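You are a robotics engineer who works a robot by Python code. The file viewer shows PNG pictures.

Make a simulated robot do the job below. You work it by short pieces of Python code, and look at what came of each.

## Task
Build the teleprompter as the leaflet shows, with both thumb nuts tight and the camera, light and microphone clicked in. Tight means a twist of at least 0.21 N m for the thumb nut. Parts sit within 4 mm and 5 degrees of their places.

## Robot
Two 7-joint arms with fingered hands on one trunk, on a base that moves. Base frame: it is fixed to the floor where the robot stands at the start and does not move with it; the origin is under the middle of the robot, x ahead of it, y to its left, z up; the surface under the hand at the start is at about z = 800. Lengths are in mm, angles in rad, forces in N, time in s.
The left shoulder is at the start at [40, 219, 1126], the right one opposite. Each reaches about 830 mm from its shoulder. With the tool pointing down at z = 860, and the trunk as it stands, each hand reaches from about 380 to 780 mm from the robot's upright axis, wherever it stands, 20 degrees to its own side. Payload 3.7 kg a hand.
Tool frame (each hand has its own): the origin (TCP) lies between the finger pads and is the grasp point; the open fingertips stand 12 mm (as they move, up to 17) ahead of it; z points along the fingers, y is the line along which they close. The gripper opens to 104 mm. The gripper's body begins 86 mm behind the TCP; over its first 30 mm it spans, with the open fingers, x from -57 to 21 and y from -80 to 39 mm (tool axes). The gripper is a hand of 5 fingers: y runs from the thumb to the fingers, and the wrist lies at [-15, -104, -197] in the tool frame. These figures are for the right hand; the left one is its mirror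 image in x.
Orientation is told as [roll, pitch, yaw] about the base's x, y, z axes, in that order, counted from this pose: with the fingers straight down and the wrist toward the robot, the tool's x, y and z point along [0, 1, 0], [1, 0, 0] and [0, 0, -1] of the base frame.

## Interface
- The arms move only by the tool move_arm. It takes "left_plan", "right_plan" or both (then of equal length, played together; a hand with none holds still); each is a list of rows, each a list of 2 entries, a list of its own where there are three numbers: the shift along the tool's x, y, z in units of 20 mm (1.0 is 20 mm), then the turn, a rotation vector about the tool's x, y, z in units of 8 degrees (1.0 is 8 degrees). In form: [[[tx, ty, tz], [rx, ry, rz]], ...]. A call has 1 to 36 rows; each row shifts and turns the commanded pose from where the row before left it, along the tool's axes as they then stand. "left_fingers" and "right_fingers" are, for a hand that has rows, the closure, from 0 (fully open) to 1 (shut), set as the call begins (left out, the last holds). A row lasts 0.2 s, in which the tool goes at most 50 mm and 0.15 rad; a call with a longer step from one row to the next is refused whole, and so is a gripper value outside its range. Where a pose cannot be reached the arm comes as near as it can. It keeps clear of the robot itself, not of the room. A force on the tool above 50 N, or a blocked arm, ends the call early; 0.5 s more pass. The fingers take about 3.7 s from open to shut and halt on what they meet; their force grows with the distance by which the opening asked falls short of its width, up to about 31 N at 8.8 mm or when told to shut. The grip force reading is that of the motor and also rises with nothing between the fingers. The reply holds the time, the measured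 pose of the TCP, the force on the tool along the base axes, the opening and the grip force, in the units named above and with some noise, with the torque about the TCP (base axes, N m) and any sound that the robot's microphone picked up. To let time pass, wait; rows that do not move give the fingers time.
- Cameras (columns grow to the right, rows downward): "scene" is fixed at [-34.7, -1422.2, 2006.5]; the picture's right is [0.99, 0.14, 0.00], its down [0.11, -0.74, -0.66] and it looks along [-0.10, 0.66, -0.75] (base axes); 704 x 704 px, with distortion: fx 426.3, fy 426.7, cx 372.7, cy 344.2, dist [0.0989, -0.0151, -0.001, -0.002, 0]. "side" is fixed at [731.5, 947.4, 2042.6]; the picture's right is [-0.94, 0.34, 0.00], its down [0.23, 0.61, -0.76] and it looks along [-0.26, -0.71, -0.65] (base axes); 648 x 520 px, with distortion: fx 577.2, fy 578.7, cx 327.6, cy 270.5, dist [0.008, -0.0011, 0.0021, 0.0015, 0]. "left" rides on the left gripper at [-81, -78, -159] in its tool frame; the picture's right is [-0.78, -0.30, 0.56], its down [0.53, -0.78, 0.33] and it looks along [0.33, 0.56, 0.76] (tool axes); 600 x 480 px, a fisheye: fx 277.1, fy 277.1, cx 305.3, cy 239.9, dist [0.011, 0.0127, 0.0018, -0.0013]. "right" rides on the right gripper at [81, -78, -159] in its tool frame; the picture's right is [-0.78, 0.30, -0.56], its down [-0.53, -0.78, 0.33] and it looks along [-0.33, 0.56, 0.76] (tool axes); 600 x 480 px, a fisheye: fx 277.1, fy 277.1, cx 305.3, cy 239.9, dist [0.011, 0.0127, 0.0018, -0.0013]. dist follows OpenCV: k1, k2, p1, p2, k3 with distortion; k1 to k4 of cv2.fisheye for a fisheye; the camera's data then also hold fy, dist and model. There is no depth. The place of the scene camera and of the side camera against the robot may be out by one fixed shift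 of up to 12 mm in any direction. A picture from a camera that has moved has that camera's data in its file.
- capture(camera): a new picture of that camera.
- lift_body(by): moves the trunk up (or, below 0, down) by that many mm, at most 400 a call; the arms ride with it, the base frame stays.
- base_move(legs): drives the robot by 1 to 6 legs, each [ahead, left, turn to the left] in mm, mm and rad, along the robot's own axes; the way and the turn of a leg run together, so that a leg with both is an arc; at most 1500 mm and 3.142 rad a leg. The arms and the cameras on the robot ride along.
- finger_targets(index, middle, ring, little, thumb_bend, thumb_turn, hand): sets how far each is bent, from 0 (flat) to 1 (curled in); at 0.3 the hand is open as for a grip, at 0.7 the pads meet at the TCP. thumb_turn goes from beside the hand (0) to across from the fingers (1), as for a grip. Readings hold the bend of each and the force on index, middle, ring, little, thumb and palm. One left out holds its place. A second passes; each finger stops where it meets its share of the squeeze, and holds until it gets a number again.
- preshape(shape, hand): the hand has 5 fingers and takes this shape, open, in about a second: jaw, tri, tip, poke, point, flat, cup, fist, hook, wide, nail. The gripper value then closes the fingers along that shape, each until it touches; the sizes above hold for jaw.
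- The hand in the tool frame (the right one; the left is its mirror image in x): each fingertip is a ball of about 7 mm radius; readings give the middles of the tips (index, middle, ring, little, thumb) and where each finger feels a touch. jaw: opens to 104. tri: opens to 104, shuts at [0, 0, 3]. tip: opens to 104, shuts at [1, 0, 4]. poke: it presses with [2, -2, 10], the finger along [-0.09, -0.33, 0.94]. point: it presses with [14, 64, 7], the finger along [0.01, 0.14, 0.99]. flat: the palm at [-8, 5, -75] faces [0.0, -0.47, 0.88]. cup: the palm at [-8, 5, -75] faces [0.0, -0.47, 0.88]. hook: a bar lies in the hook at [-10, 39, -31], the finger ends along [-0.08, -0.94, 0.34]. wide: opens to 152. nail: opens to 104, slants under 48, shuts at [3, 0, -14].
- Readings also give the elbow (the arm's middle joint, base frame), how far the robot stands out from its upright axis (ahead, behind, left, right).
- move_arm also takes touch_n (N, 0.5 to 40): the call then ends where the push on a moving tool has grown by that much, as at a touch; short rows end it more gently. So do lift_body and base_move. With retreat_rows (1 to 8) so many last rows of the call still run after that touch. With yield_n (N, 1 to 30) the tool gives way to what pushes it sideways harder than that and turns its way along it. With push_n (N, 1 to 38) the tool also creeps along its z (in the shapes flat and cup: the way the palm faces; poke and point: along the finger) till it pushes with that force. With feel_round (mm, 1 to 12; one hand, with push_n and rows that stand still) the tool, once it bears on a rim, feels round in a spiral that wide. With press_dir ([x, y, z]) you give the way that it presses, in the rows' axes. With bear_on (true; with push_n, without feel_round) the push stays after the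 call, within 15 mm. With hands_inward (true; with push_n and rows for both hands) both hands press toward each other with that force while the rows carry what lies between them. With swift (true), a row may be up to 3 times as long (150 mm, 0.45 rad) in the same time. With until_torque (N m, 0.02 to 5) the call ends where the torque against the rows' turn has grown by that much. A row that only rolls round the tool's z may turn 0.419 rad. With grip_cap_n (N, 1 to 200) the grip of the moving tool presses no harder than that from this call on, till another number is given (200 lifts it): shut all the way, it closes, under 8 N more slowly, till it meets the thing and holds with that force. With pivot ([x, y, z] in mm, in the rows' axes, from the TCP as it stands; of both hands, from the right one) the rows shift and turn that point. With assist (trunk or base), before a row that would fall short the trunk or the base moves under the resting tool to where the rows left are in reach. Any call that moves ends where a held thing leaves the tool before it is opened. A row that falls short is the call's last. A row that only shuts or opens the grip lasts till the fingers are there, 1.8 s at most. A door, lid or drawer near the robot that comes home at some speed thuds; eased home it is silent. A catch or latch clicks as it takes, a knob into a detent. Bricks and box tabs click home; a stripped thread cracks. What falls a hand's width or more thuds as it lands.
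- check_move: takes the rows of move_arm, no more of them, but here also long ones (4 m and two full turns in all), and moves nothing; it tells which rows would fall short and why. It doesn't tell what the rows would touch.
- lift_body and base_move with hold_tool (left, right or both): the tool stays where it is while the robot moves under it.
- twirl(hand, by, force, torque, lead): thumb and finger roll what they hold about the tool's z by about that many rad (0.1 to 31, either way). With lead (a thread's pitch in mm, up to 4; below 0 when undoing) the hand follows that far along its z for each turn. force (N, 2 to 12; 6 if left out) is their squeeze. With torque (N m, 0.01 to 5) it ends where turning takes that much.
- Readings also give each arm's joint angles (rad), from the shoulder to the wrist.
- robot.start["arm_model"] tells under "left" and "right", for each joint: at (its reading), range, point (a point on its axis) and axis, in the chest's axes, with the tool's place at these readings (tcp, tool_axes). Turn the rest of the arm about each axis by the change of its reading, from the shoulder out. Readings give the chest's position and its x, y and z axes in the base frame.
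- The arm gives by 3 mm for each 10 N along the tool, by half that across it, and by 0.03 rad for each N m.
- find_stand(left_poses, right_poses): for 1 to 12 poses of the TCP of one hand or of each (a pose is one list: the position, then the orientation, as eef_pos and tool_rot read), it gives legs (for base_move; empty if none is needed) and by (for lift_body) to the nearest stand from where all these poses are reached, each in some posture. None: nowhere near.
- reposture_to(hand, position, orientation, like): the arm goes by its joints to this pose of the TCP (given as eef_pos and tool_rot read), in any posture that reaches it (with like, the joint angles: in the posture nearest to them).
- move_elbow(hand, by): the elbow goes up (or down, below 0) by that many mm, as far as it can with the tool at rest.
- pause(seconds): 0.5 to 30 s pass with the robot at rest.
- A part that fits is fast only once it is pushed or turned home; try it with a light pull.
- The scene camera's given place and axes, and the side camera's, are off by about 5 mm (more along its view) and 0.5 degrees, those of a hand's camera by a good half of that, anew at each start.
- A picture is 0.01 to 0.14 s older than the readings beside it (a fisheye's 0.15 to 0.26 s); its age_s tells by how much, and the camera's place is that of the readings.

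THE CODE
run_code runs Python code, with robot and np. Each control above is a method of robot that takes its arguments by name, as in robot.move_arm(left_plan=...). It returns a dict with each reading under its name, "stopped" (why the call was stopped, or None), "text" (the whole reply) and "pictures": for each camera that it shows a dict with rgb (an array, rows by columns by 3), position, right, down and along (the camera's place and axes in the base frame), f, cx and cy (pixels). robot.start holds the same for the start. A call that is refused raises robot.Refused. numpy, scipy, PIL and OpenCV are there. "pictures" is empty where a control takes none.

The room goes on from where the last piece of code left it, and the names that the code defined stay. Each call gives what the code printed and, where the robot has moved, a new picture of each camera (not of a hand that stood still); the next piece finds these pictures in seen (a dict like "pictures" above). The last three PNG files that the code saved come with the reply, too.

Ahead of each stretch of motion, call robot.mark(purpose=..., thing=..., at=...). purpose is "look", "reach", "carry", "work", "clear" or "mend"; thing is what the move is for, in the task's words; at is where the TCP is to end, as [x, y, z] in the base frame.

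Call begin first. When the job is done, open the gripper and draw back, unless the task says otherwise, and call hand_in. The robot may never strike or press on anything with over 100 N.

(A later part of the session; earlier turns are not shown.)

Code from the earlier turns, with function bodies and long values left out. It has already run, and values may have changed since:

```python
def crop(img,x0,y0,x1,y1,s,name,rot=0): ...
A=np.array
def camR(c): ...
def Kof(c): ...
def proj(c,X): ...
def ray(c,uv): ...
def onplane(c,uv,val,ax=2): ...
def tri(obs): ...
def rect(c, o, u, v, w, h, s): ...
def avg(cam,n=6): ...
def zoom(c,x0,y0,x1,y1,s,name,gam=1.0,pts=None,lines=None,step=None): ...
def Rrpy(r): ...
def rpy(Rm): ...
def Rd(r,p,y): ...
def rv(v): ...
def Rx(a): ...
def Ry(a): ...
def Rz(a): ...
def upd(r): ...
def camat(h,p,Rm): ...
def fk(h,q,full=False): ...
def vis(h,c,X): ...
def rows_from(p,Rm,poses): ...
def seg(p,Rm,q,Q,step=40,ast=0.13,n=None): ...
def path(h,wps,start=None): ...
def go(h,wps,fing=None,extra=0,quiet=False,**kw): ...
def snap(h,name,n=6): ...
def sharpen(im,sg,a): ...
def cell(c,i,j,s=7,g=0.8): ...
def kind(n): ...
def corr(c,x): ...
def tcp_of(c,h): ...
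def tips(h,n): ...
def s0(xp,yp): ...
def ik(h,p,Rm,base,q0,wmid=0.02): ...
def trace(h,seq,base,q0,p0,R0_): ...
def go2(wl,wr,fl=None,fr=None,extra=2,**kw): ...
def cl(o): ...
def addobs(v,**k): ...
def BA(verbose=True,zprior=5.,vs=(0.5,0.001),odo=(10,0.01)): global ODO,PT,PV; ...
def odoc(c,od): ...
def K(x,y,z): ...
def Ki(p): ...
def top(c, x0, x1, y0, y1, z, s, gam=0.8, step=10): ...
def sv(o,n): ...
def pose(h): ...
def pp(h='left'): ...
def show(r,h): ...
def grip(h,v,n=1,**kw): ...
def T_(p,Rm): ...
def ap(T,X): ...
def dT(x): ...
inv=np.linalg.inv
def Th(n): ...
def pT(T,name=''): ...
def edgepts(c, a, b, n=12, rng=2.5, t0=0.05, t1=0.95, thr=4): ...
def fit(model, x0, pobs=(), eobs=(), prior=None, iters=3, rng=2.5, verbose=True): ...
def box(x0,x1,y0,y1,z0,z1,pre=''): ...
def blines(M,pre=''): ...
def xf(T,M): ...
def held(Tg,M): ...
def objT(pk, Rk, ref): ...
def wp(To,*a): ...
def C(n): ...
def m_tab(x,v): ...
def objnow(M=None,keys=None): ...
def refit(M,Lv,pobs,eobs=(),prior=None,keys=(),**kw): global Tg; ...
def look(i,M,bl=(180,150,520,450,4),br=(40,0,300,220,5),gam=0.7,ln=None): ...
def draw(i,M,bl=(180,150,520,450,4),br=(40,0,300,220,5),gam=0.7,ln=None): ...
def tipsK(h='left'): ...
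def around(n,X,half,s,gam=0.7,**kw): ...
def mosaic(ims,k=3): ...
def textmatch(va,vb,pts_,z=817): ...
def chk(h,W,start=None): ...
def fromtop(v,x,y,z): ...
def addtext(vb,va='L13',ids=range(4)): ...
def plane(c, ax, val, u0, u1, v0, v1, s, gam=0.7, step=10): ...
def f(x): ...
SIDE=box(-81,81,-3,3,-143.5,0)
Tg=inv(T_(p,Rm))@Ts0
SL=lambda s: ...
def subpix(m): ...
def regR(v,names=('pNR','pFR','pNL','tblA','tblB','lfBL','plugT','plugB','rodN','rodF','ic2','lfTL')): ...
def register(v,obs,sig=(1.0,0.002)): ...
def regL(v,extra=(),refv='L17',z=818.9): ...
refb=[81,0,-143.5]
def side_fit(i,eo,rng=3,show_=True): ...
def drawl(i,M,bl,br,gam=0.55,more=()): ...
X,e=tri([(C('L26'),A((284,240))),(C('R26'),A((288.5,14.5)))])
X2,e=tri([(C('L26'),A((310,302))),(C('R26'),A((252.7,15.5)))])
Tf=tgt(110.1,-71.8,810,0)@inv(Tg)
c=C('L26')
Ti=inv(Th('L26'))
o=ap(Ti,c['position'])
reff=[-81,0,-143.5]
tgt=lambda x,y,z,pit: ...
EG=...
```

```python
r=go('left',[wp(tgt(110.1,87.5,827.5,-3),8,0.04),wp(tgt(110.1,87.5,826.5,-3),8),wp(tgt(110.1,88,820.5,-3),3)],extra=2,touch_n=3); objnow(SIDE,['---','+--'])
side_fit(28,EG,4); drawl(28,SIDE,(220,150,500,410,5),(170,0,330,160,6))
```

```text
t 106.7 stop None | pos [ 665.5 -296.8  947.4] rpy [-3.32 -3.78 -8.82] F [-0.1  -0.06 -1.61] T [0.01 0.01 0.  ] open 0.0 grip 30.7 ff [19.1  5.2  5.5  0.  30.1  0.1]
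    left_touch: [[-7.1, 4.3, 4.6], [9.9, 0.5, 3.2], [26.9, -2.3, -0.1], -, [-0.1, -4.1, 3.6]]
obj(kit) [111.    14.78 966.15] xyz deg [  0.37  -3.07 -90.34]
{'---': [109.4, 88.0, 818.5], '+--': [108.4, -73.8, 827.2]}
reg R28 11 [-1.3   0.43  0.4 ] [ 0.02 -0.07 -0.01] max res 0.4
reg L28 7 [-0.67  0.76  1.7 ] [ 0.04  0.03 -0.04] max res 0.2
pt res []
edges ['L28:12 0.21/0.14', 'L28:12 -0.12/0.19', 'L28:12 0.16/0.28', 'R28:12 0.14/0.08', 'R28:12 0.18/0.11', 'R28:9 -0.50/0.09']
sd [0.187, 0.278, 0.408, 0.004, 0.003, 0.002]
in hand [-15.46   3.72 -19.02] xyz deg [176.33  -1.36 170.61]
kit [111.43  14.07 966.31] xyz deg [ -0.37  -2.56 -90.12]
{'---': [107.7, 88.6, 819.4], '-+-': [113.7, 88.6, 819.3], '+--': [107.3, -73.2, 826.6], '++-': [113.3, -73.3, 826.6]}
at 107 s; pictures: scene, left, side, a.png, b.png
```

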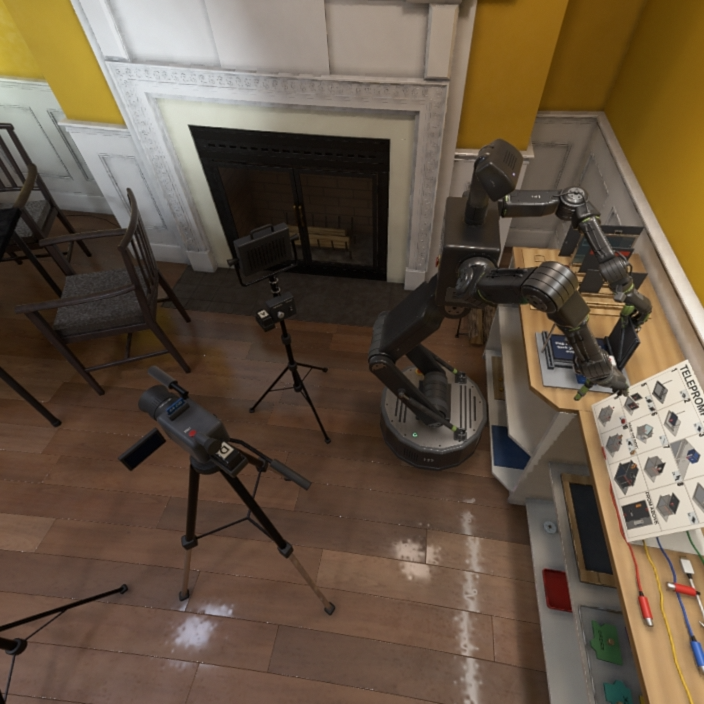

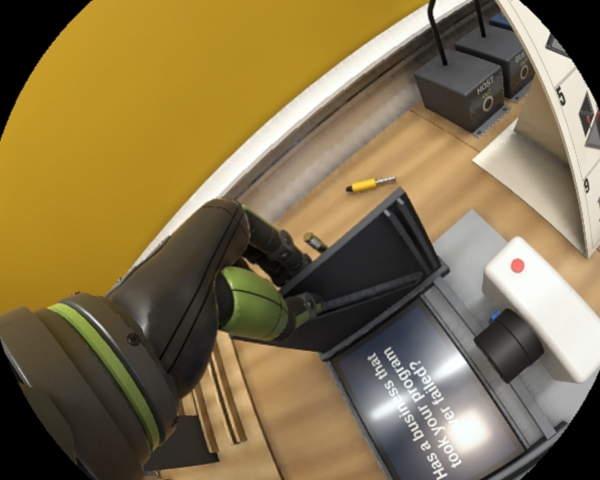

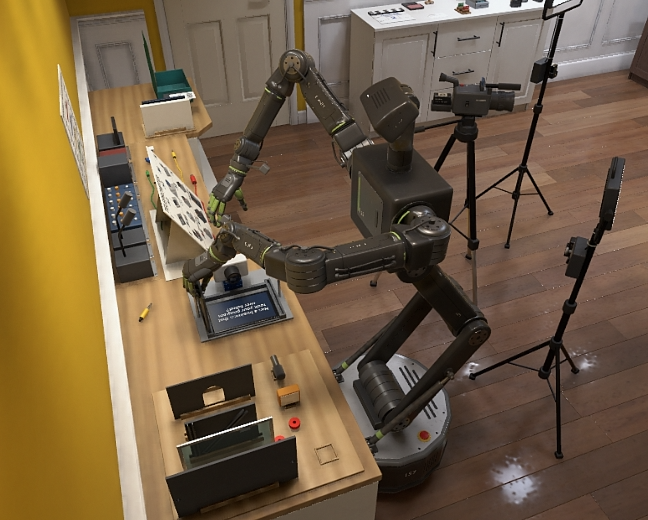

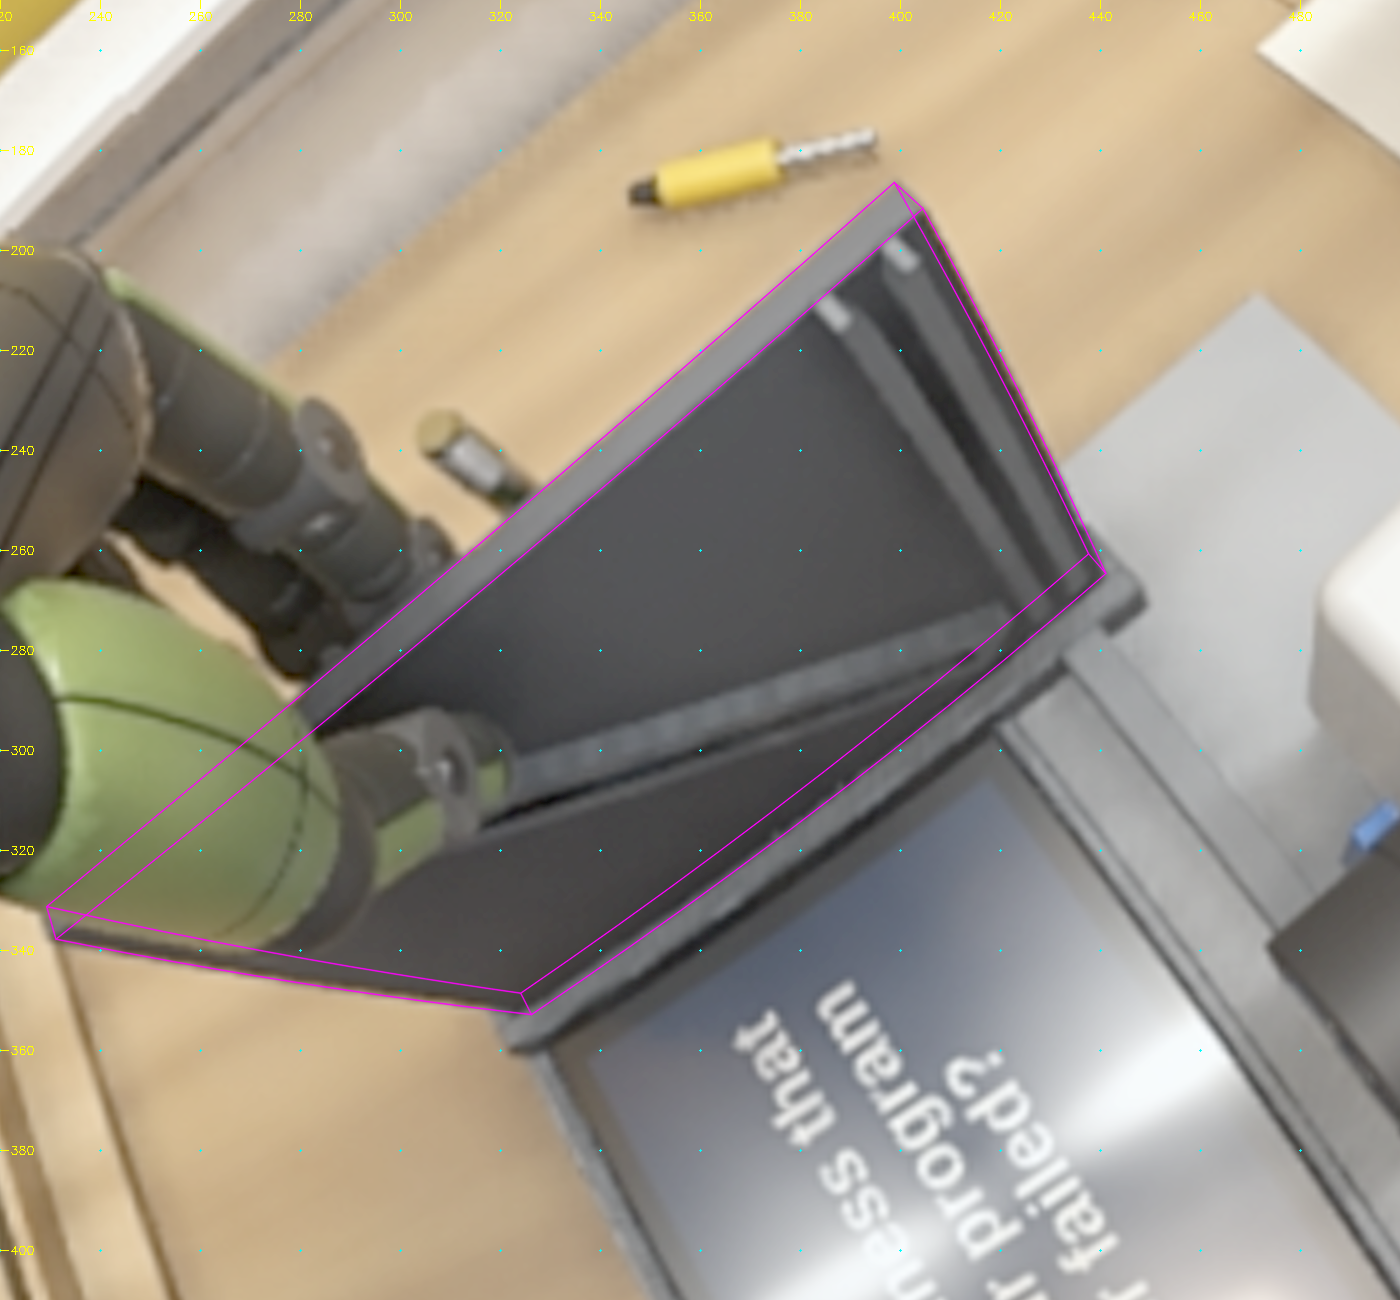

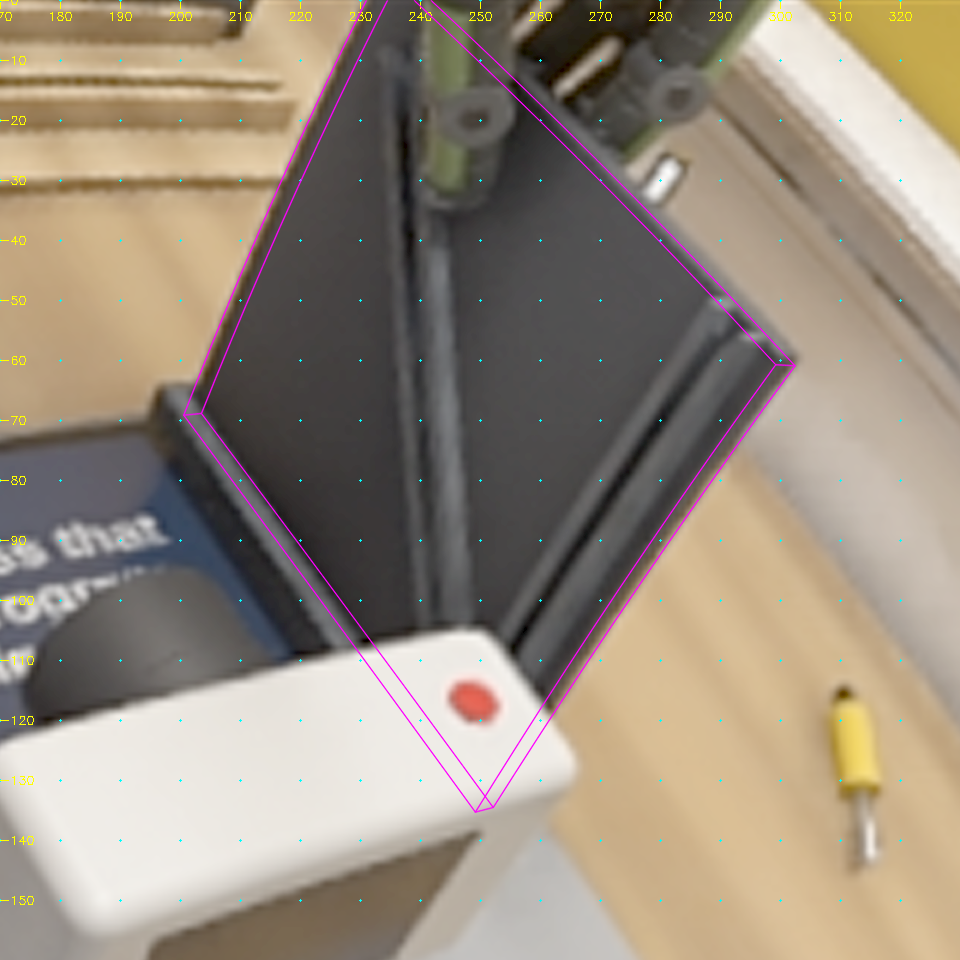

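```python
r=go('left',[wp(tgt(110.2,90.8,819.5,-2),8,0.04),wp(tgt(110.2,90.8,818,0),8,0.018),wp(tgt(110.2,90.3,805,0),3)],touch_n=5); objnow(SIDE,['---','+--'])
side_fit(29,EG,4); drawl(29,SIDE,(220,150,500,410,5),(170,0,330,160,6))
```

```text
t 109.1 stop stopped in row 8 (left hand): the force on the tool changed by as much as was asked; the commanded pose now lies on the row's line, as far along as the tool got | pos [ 664.3 -300.9  934.6] rpy [-0.92 -3.61 -9.05] F [ 0.1 -0.3 -0.6] T [0.02 0.01 0.01] open 0.0 grip 31.3 ff [19.2  5.3  5.7  0.  30.3  0. ]
    left_touch: [[-7.1, 4.2, 3.9], [9.8, 0.2, 2.5], [25.1, -1.5, 0.1], -, [-0.2, -3.8, 3.8]]
    stopped in row 8 (left hand): the force on the tool changed by as much as was asked; the commanded pose now lies on the row's line, as far along as the tool got
obj(kit) [109.83   9.4  952.95] xyz deg [ -0.29  -0.13 -90.11]
{'---': [106.3, 90.1, 809.3], '+--': [105.9, -71.9, 809.6]}
reg R29 10 [-0.7   0.16  0.77] [ 0.07  0.04 -0.03] max res 0.6
reg L29 8 [0.59 0.22 1.13] [ 0.02 -0.01 -0.02] max res 0.1
pt res []
edges ['L29:12 -0.29/0.12', 'L29:12 0.15/0.20', 'L29:12 -0.02/0.29', 'R29:12 -0.00/0.15', 'R29:12 -0.29/0.23', 'R29:12 0.58/0.08']
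sd [0.209, 0.284, 0.448, 0.004, 0.003, 0.002]
in hand [-16.22   3.75 -21.64] xyz deg [177.35  -1.56 170.85]
kit [109.58   8.72 955.58] xyz deg [  0.73   0.08 -90.35]
{'---': [108.9, 89.9, 812.2], '-+-': [114.9, 89.9, 812.2], '+--': [107.9, -72.1, 811.9], '++-': [113.9, -72.1, 812.0]}
at 109 s; pictures: scene, left, side, a.png, b.png
```

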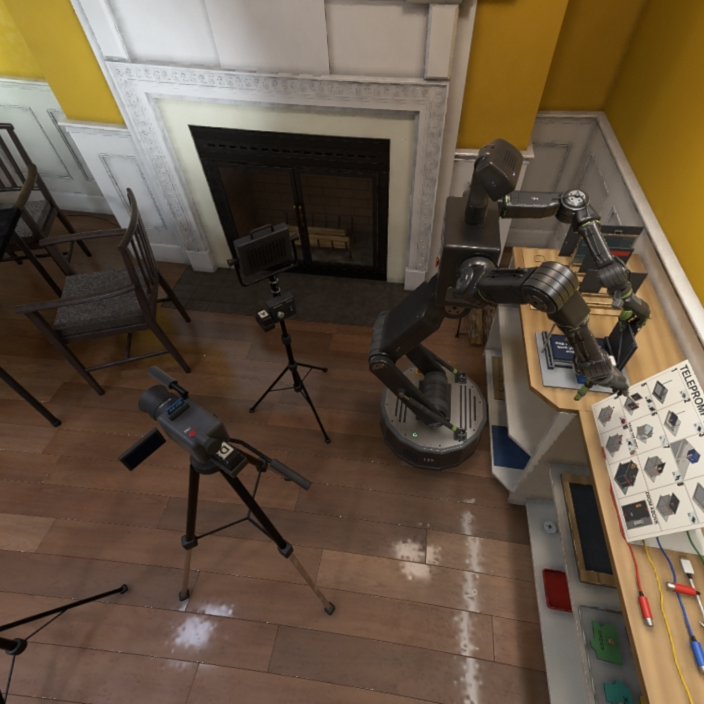

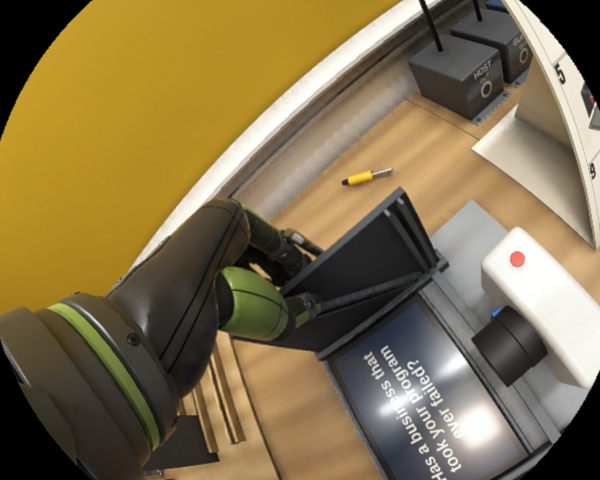

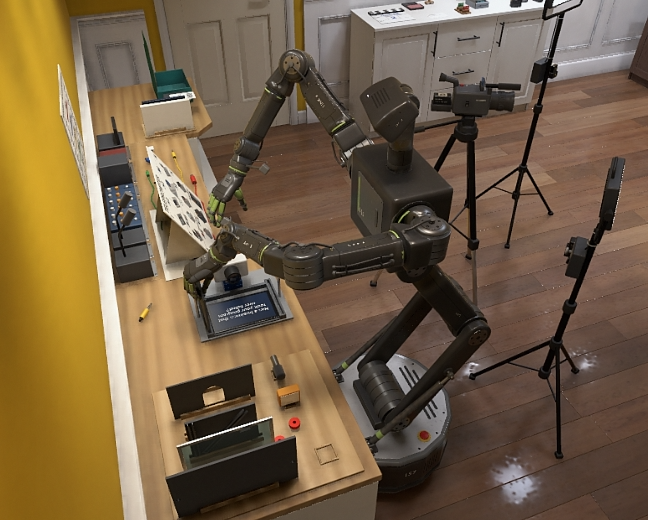

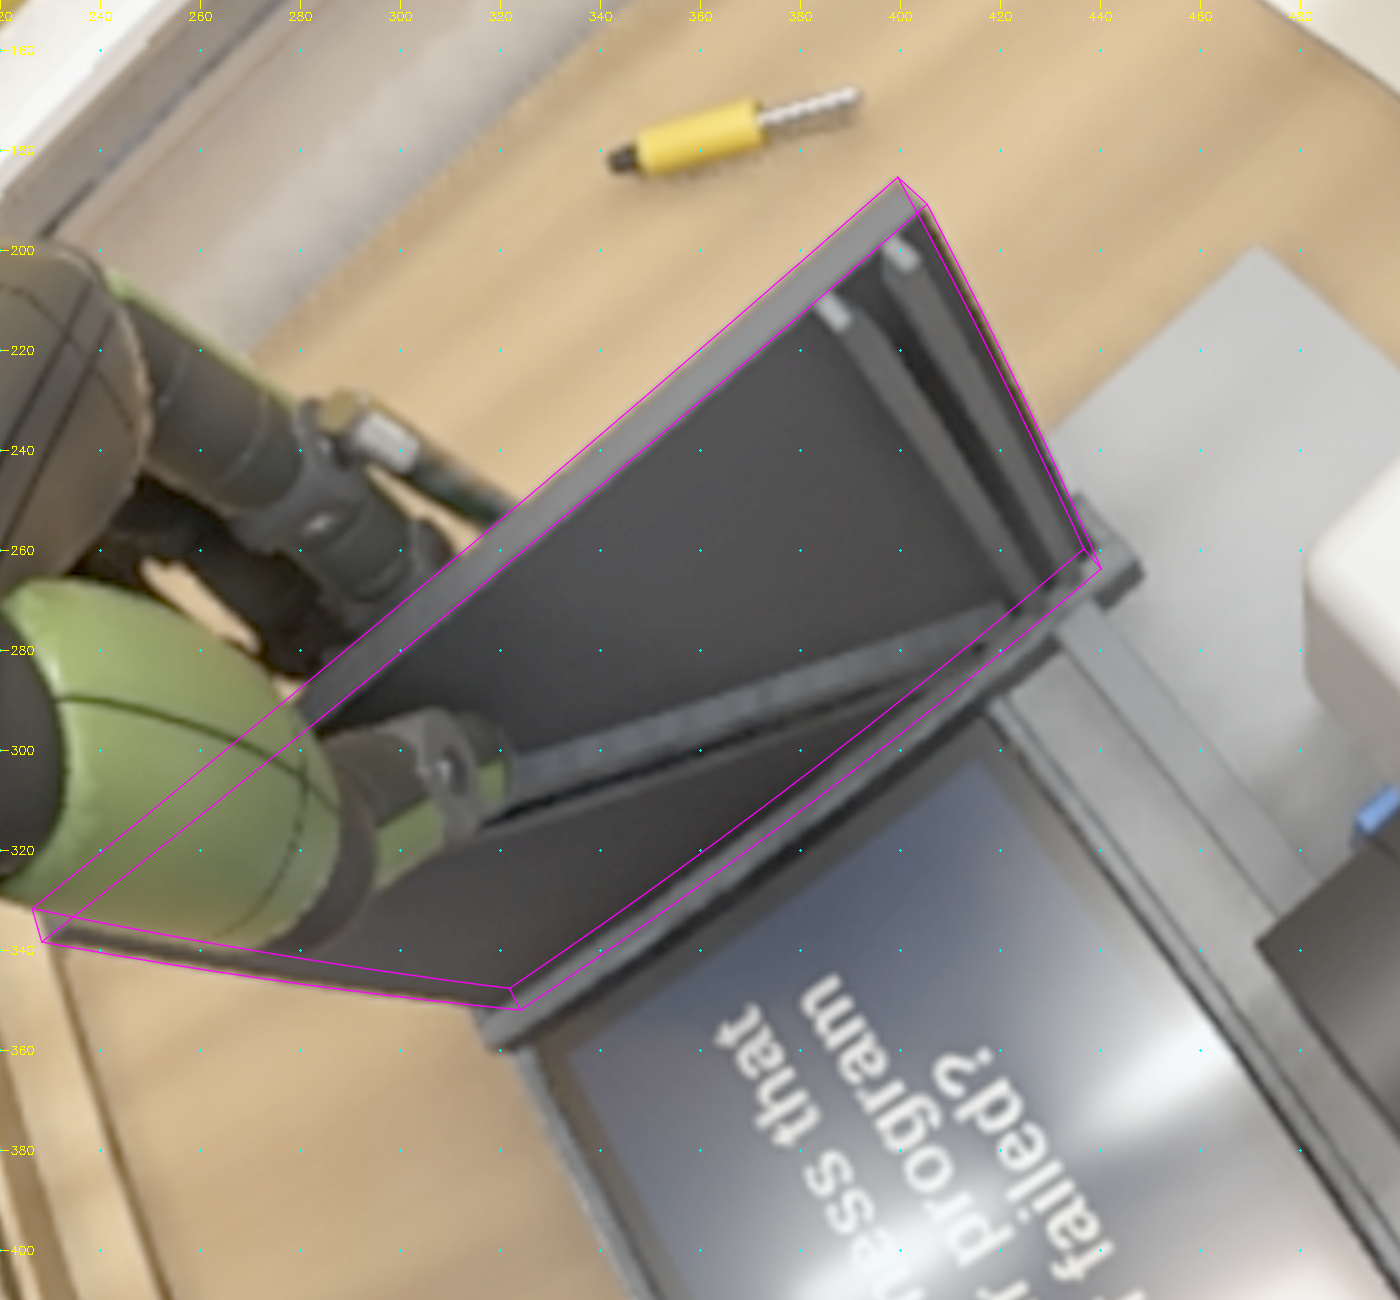

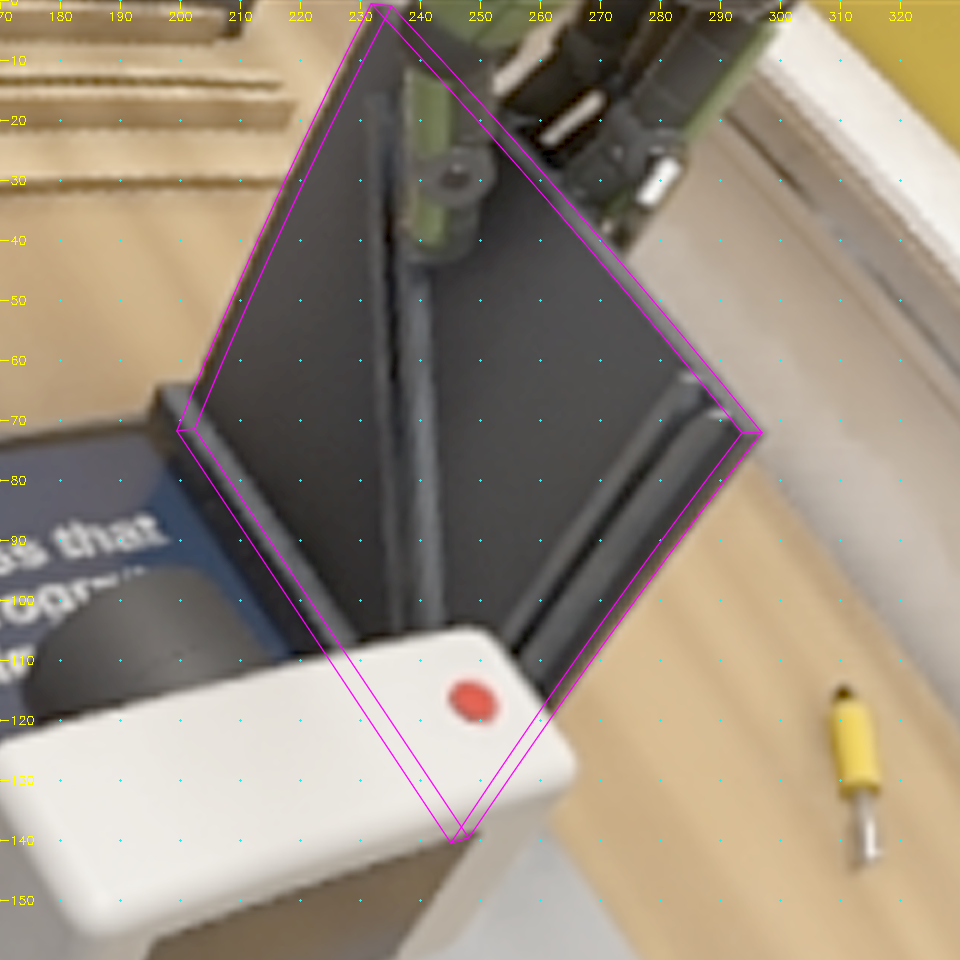

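```python
p,Rm=pose('left')
robot.mark(purpose='clear',thing='green side panel',at=list(p+[0,15,55]))
r=grip('left',cl(28),1)
r=go('left',[(p+[0,6,20],Rm,20),(p+[0,25,58],Rm,40)])
Q=Rd(0,0,81); pg=A([733,137.3,932.5])
robot.mark(purpose='reach',thing='red side panel',at=list(pg))
r=go('left',[(pg+[0,0,62],Q,45,0.145)],fing=cl(32),extra=2); pp(); snap('left','L30'); snap('right','R30')
Ts1=T_([698,137.3,951.5],Rz(0.5))
zoom(C('L30'),200,100,500,400,4,'a.png',0.6,lines=blines(xf(Ts1,SIDE)));
```

```text
t 110.3 stop None | pos [ 662.9 -299.2  933.2] rpy [-0.92 -3.61 -9.05] F [-0.16 -0.1  -0.31] T [ 0.02  0.03 -0.04] open 27.7 grip 0.1 ff [0.1 0.  0.  0.1 0.  0.1]
t 111.4 stop None | pos [ 663.  -278.1  992.1] rpy [-1.15 -3.61 -8.94] F [ 0.4  0.5 -0.1] T [ 0.02 -0.01  0.  ] open 27.9 grip 0.1 ff [0. 0. 0. 0. 0. 0.]
t 114.2 stop None | pos [728.1 135.8 995.9] rpy [ 0.11 -0.17 80.96] F [ 0.05  0.71 -0.16] T [0.02 0.02 0.01] open 31.4 grip 0.0 ff [0.  0.  0.1 0.  0.1 0. ]
left cam-pose [727.93 136.82 996.39] [ 0.17 -0.11 80.96] kit [177.76 461.29 996.39] q [ 1.7   0.46 -1.87  0.87  1.19 -1.61  1.8 ]
at 114 s; pictures: scene, left, side, a.png
```

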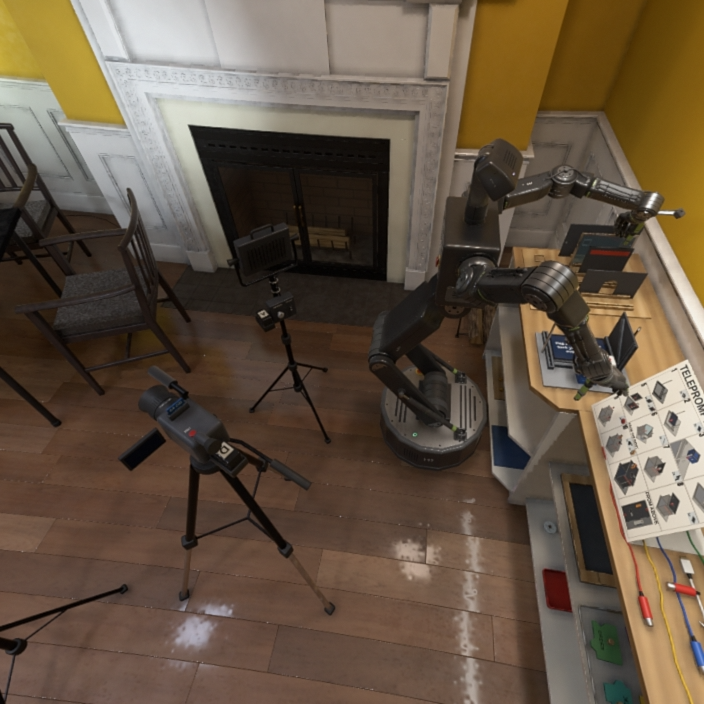

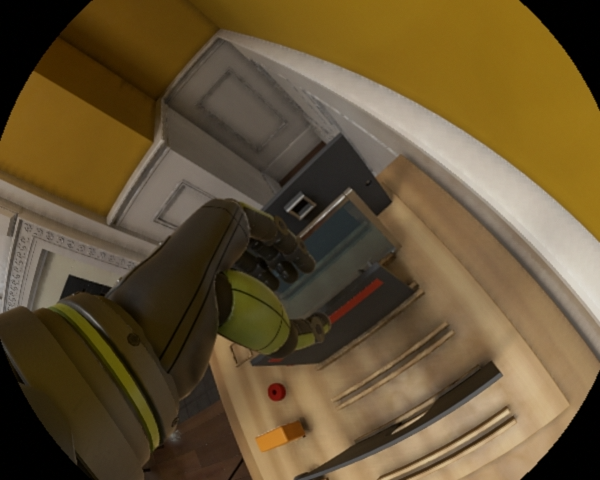

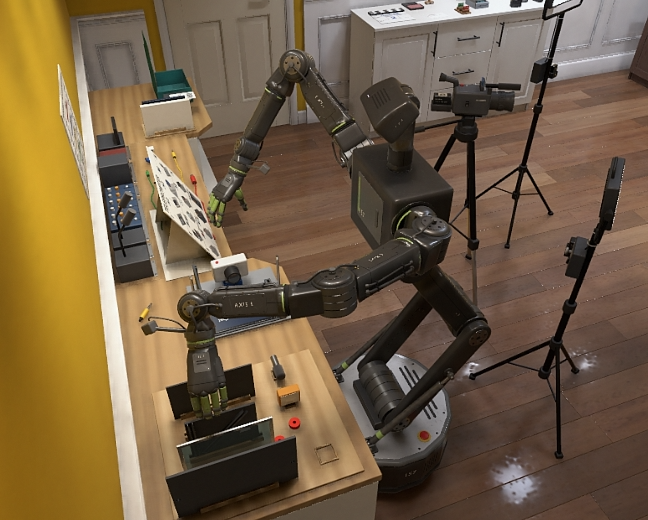

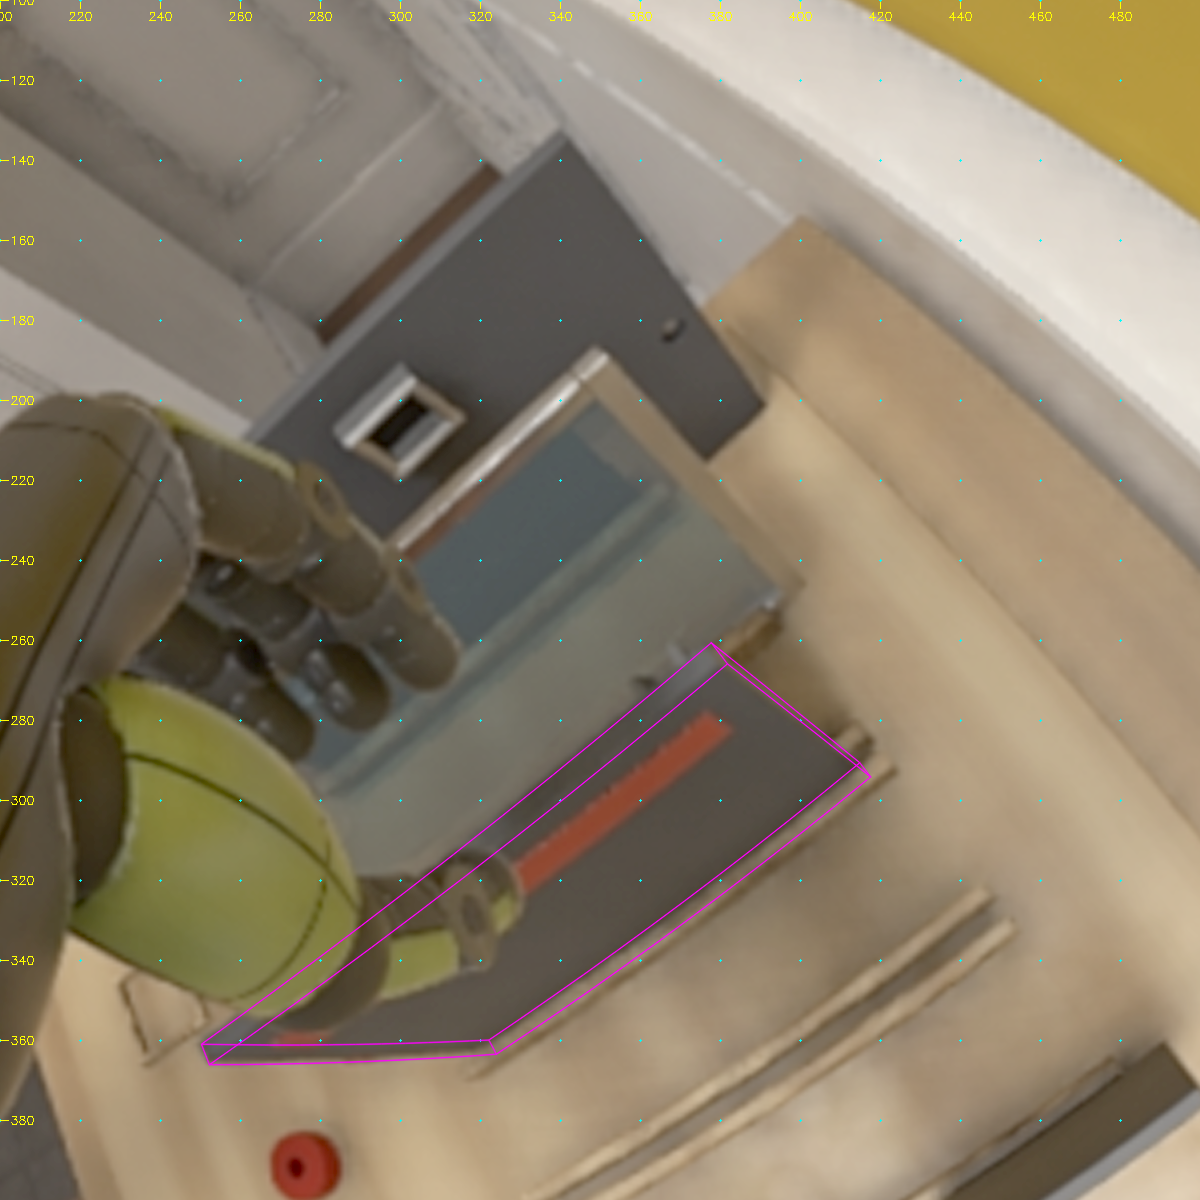

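```python
r=go('left',[(pg+[0,0,35],Q,30),(pg,Q,20)],extra=1); pp()
r=grip('left',1.0,2); print(r['left_fingertips']); p,Rm=pp()
Tg=inv(T_(p,Rm))@Ts1
tgt=lambda x,y,z,pit=0,yaw=0: objT([x,y,z],Rz(-90+yaw)@Ry(pit),refb)
robot.mark(purpose='carry',thing='red side panel',at=list(wp(tgt(-107.7,-72,810))[0]))
W=[(p+[0,0,16],Rm,8),(p+[-15,0,45],Rm,40),(p+[-70,-4,75],Rm,40),([530,110,1008],Rz(-20)@Rm,45,0.14),([485,-60,1005],Rz(-75)@Rm,45,0.14),wp(tgt(-88,90,868),45,0.14),wp(tgt(-92,-55,848),40),wp(tgt(-101,-67,838,2),10)]
if chk('left',W):
    r=go('left',W,extra=3); print(r['left_fingertips']); objnow(SIDE,['---','+--'])
    look(31,SIDE,bl=(200,200,480,440,5),br=(20,0,200,210,6),gam=0.55)
```

```text
t 115.3 stop None | pos [736.9 136.6 930.7] rpy [ 0.17 -0.11 81.47] F [ 0.1 -0.9  0.2] T [ 0.    0.03 -0.05] open 31.4 grip 0.0 ff [0.  0.  0.1 0.  0.  0.1]
left cam-pose [736.25 136.59 933.2 ] [ 0.17 -0.11 81.34] kit [186.08 460.98 933.2 ] q [ 1.57  0.41 -1.86  0.76  1.15 -1.51  1.82]
t 117.4 stop None | pos [736.8 136.7 931.1] rpy [ 0.29 -0.29 81.36] F [0.01 0.02 0.19] T [ 0.09  0.01 -0.01] open 0.0 grip 30.9 ff [19.2  6.7  4.1  0.1 29.5  0.1]
    left_touch: [[-6.9, 1.6, 5.9], [9.2, -1.2, 3.1], [27.3, -3.7, 0.1], -, [-0.9, -6.6, 2.5]]
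[[-6.0, 5.0, 5.2], [10.3, 3.7, 3.4], [27.8, 0.8, -0.4], [41.8, 2.2, -11.4], [-0.6, -9.7, 2.5]]
left cam-pose [735.9  136.37 932.82] [ 0.17 -0.35 81.31] kit [185.73 460.76 932.82] q [ 1.57  0.41 -1.86  0.76  1.15 -1.52  1.82]
every row is in reach

t 123.7 stop None | pos [ 451.4 -354.6  965.5] rpy [ 1.89 -0.29 -8.65] F [-0.07  0.14 -1.57] T [-0.06  0.03 -0.03] open 0.0 grip 30.9 ff [17.6  7.1  2.9  0.1 27.6  0. ]
    left_touch: [[-7.1, 2.7, 4.9], [9.8, -1.3, 1.8], [27.2, -5.0, 0.0], -, [-0.4, -5.0, 3.1]]
[[-5.9, 6.3, 4.9], [10.1, 3.4, 2.7], [28.1, -0.3, 0.0], [41.8, 2.2, -11.4], [-1.4, -9.8, 1.6]]
obj(kit) [-103.11    8.52  984.91] xyz deg [  0.29   1.72 -90.07]
{'---': [-105.3, 93.8, 843.9], '+--': [-105.5, -68.1, 839.0]}
at 124 s; pictures: scene, left, side, a.png, b.png
```

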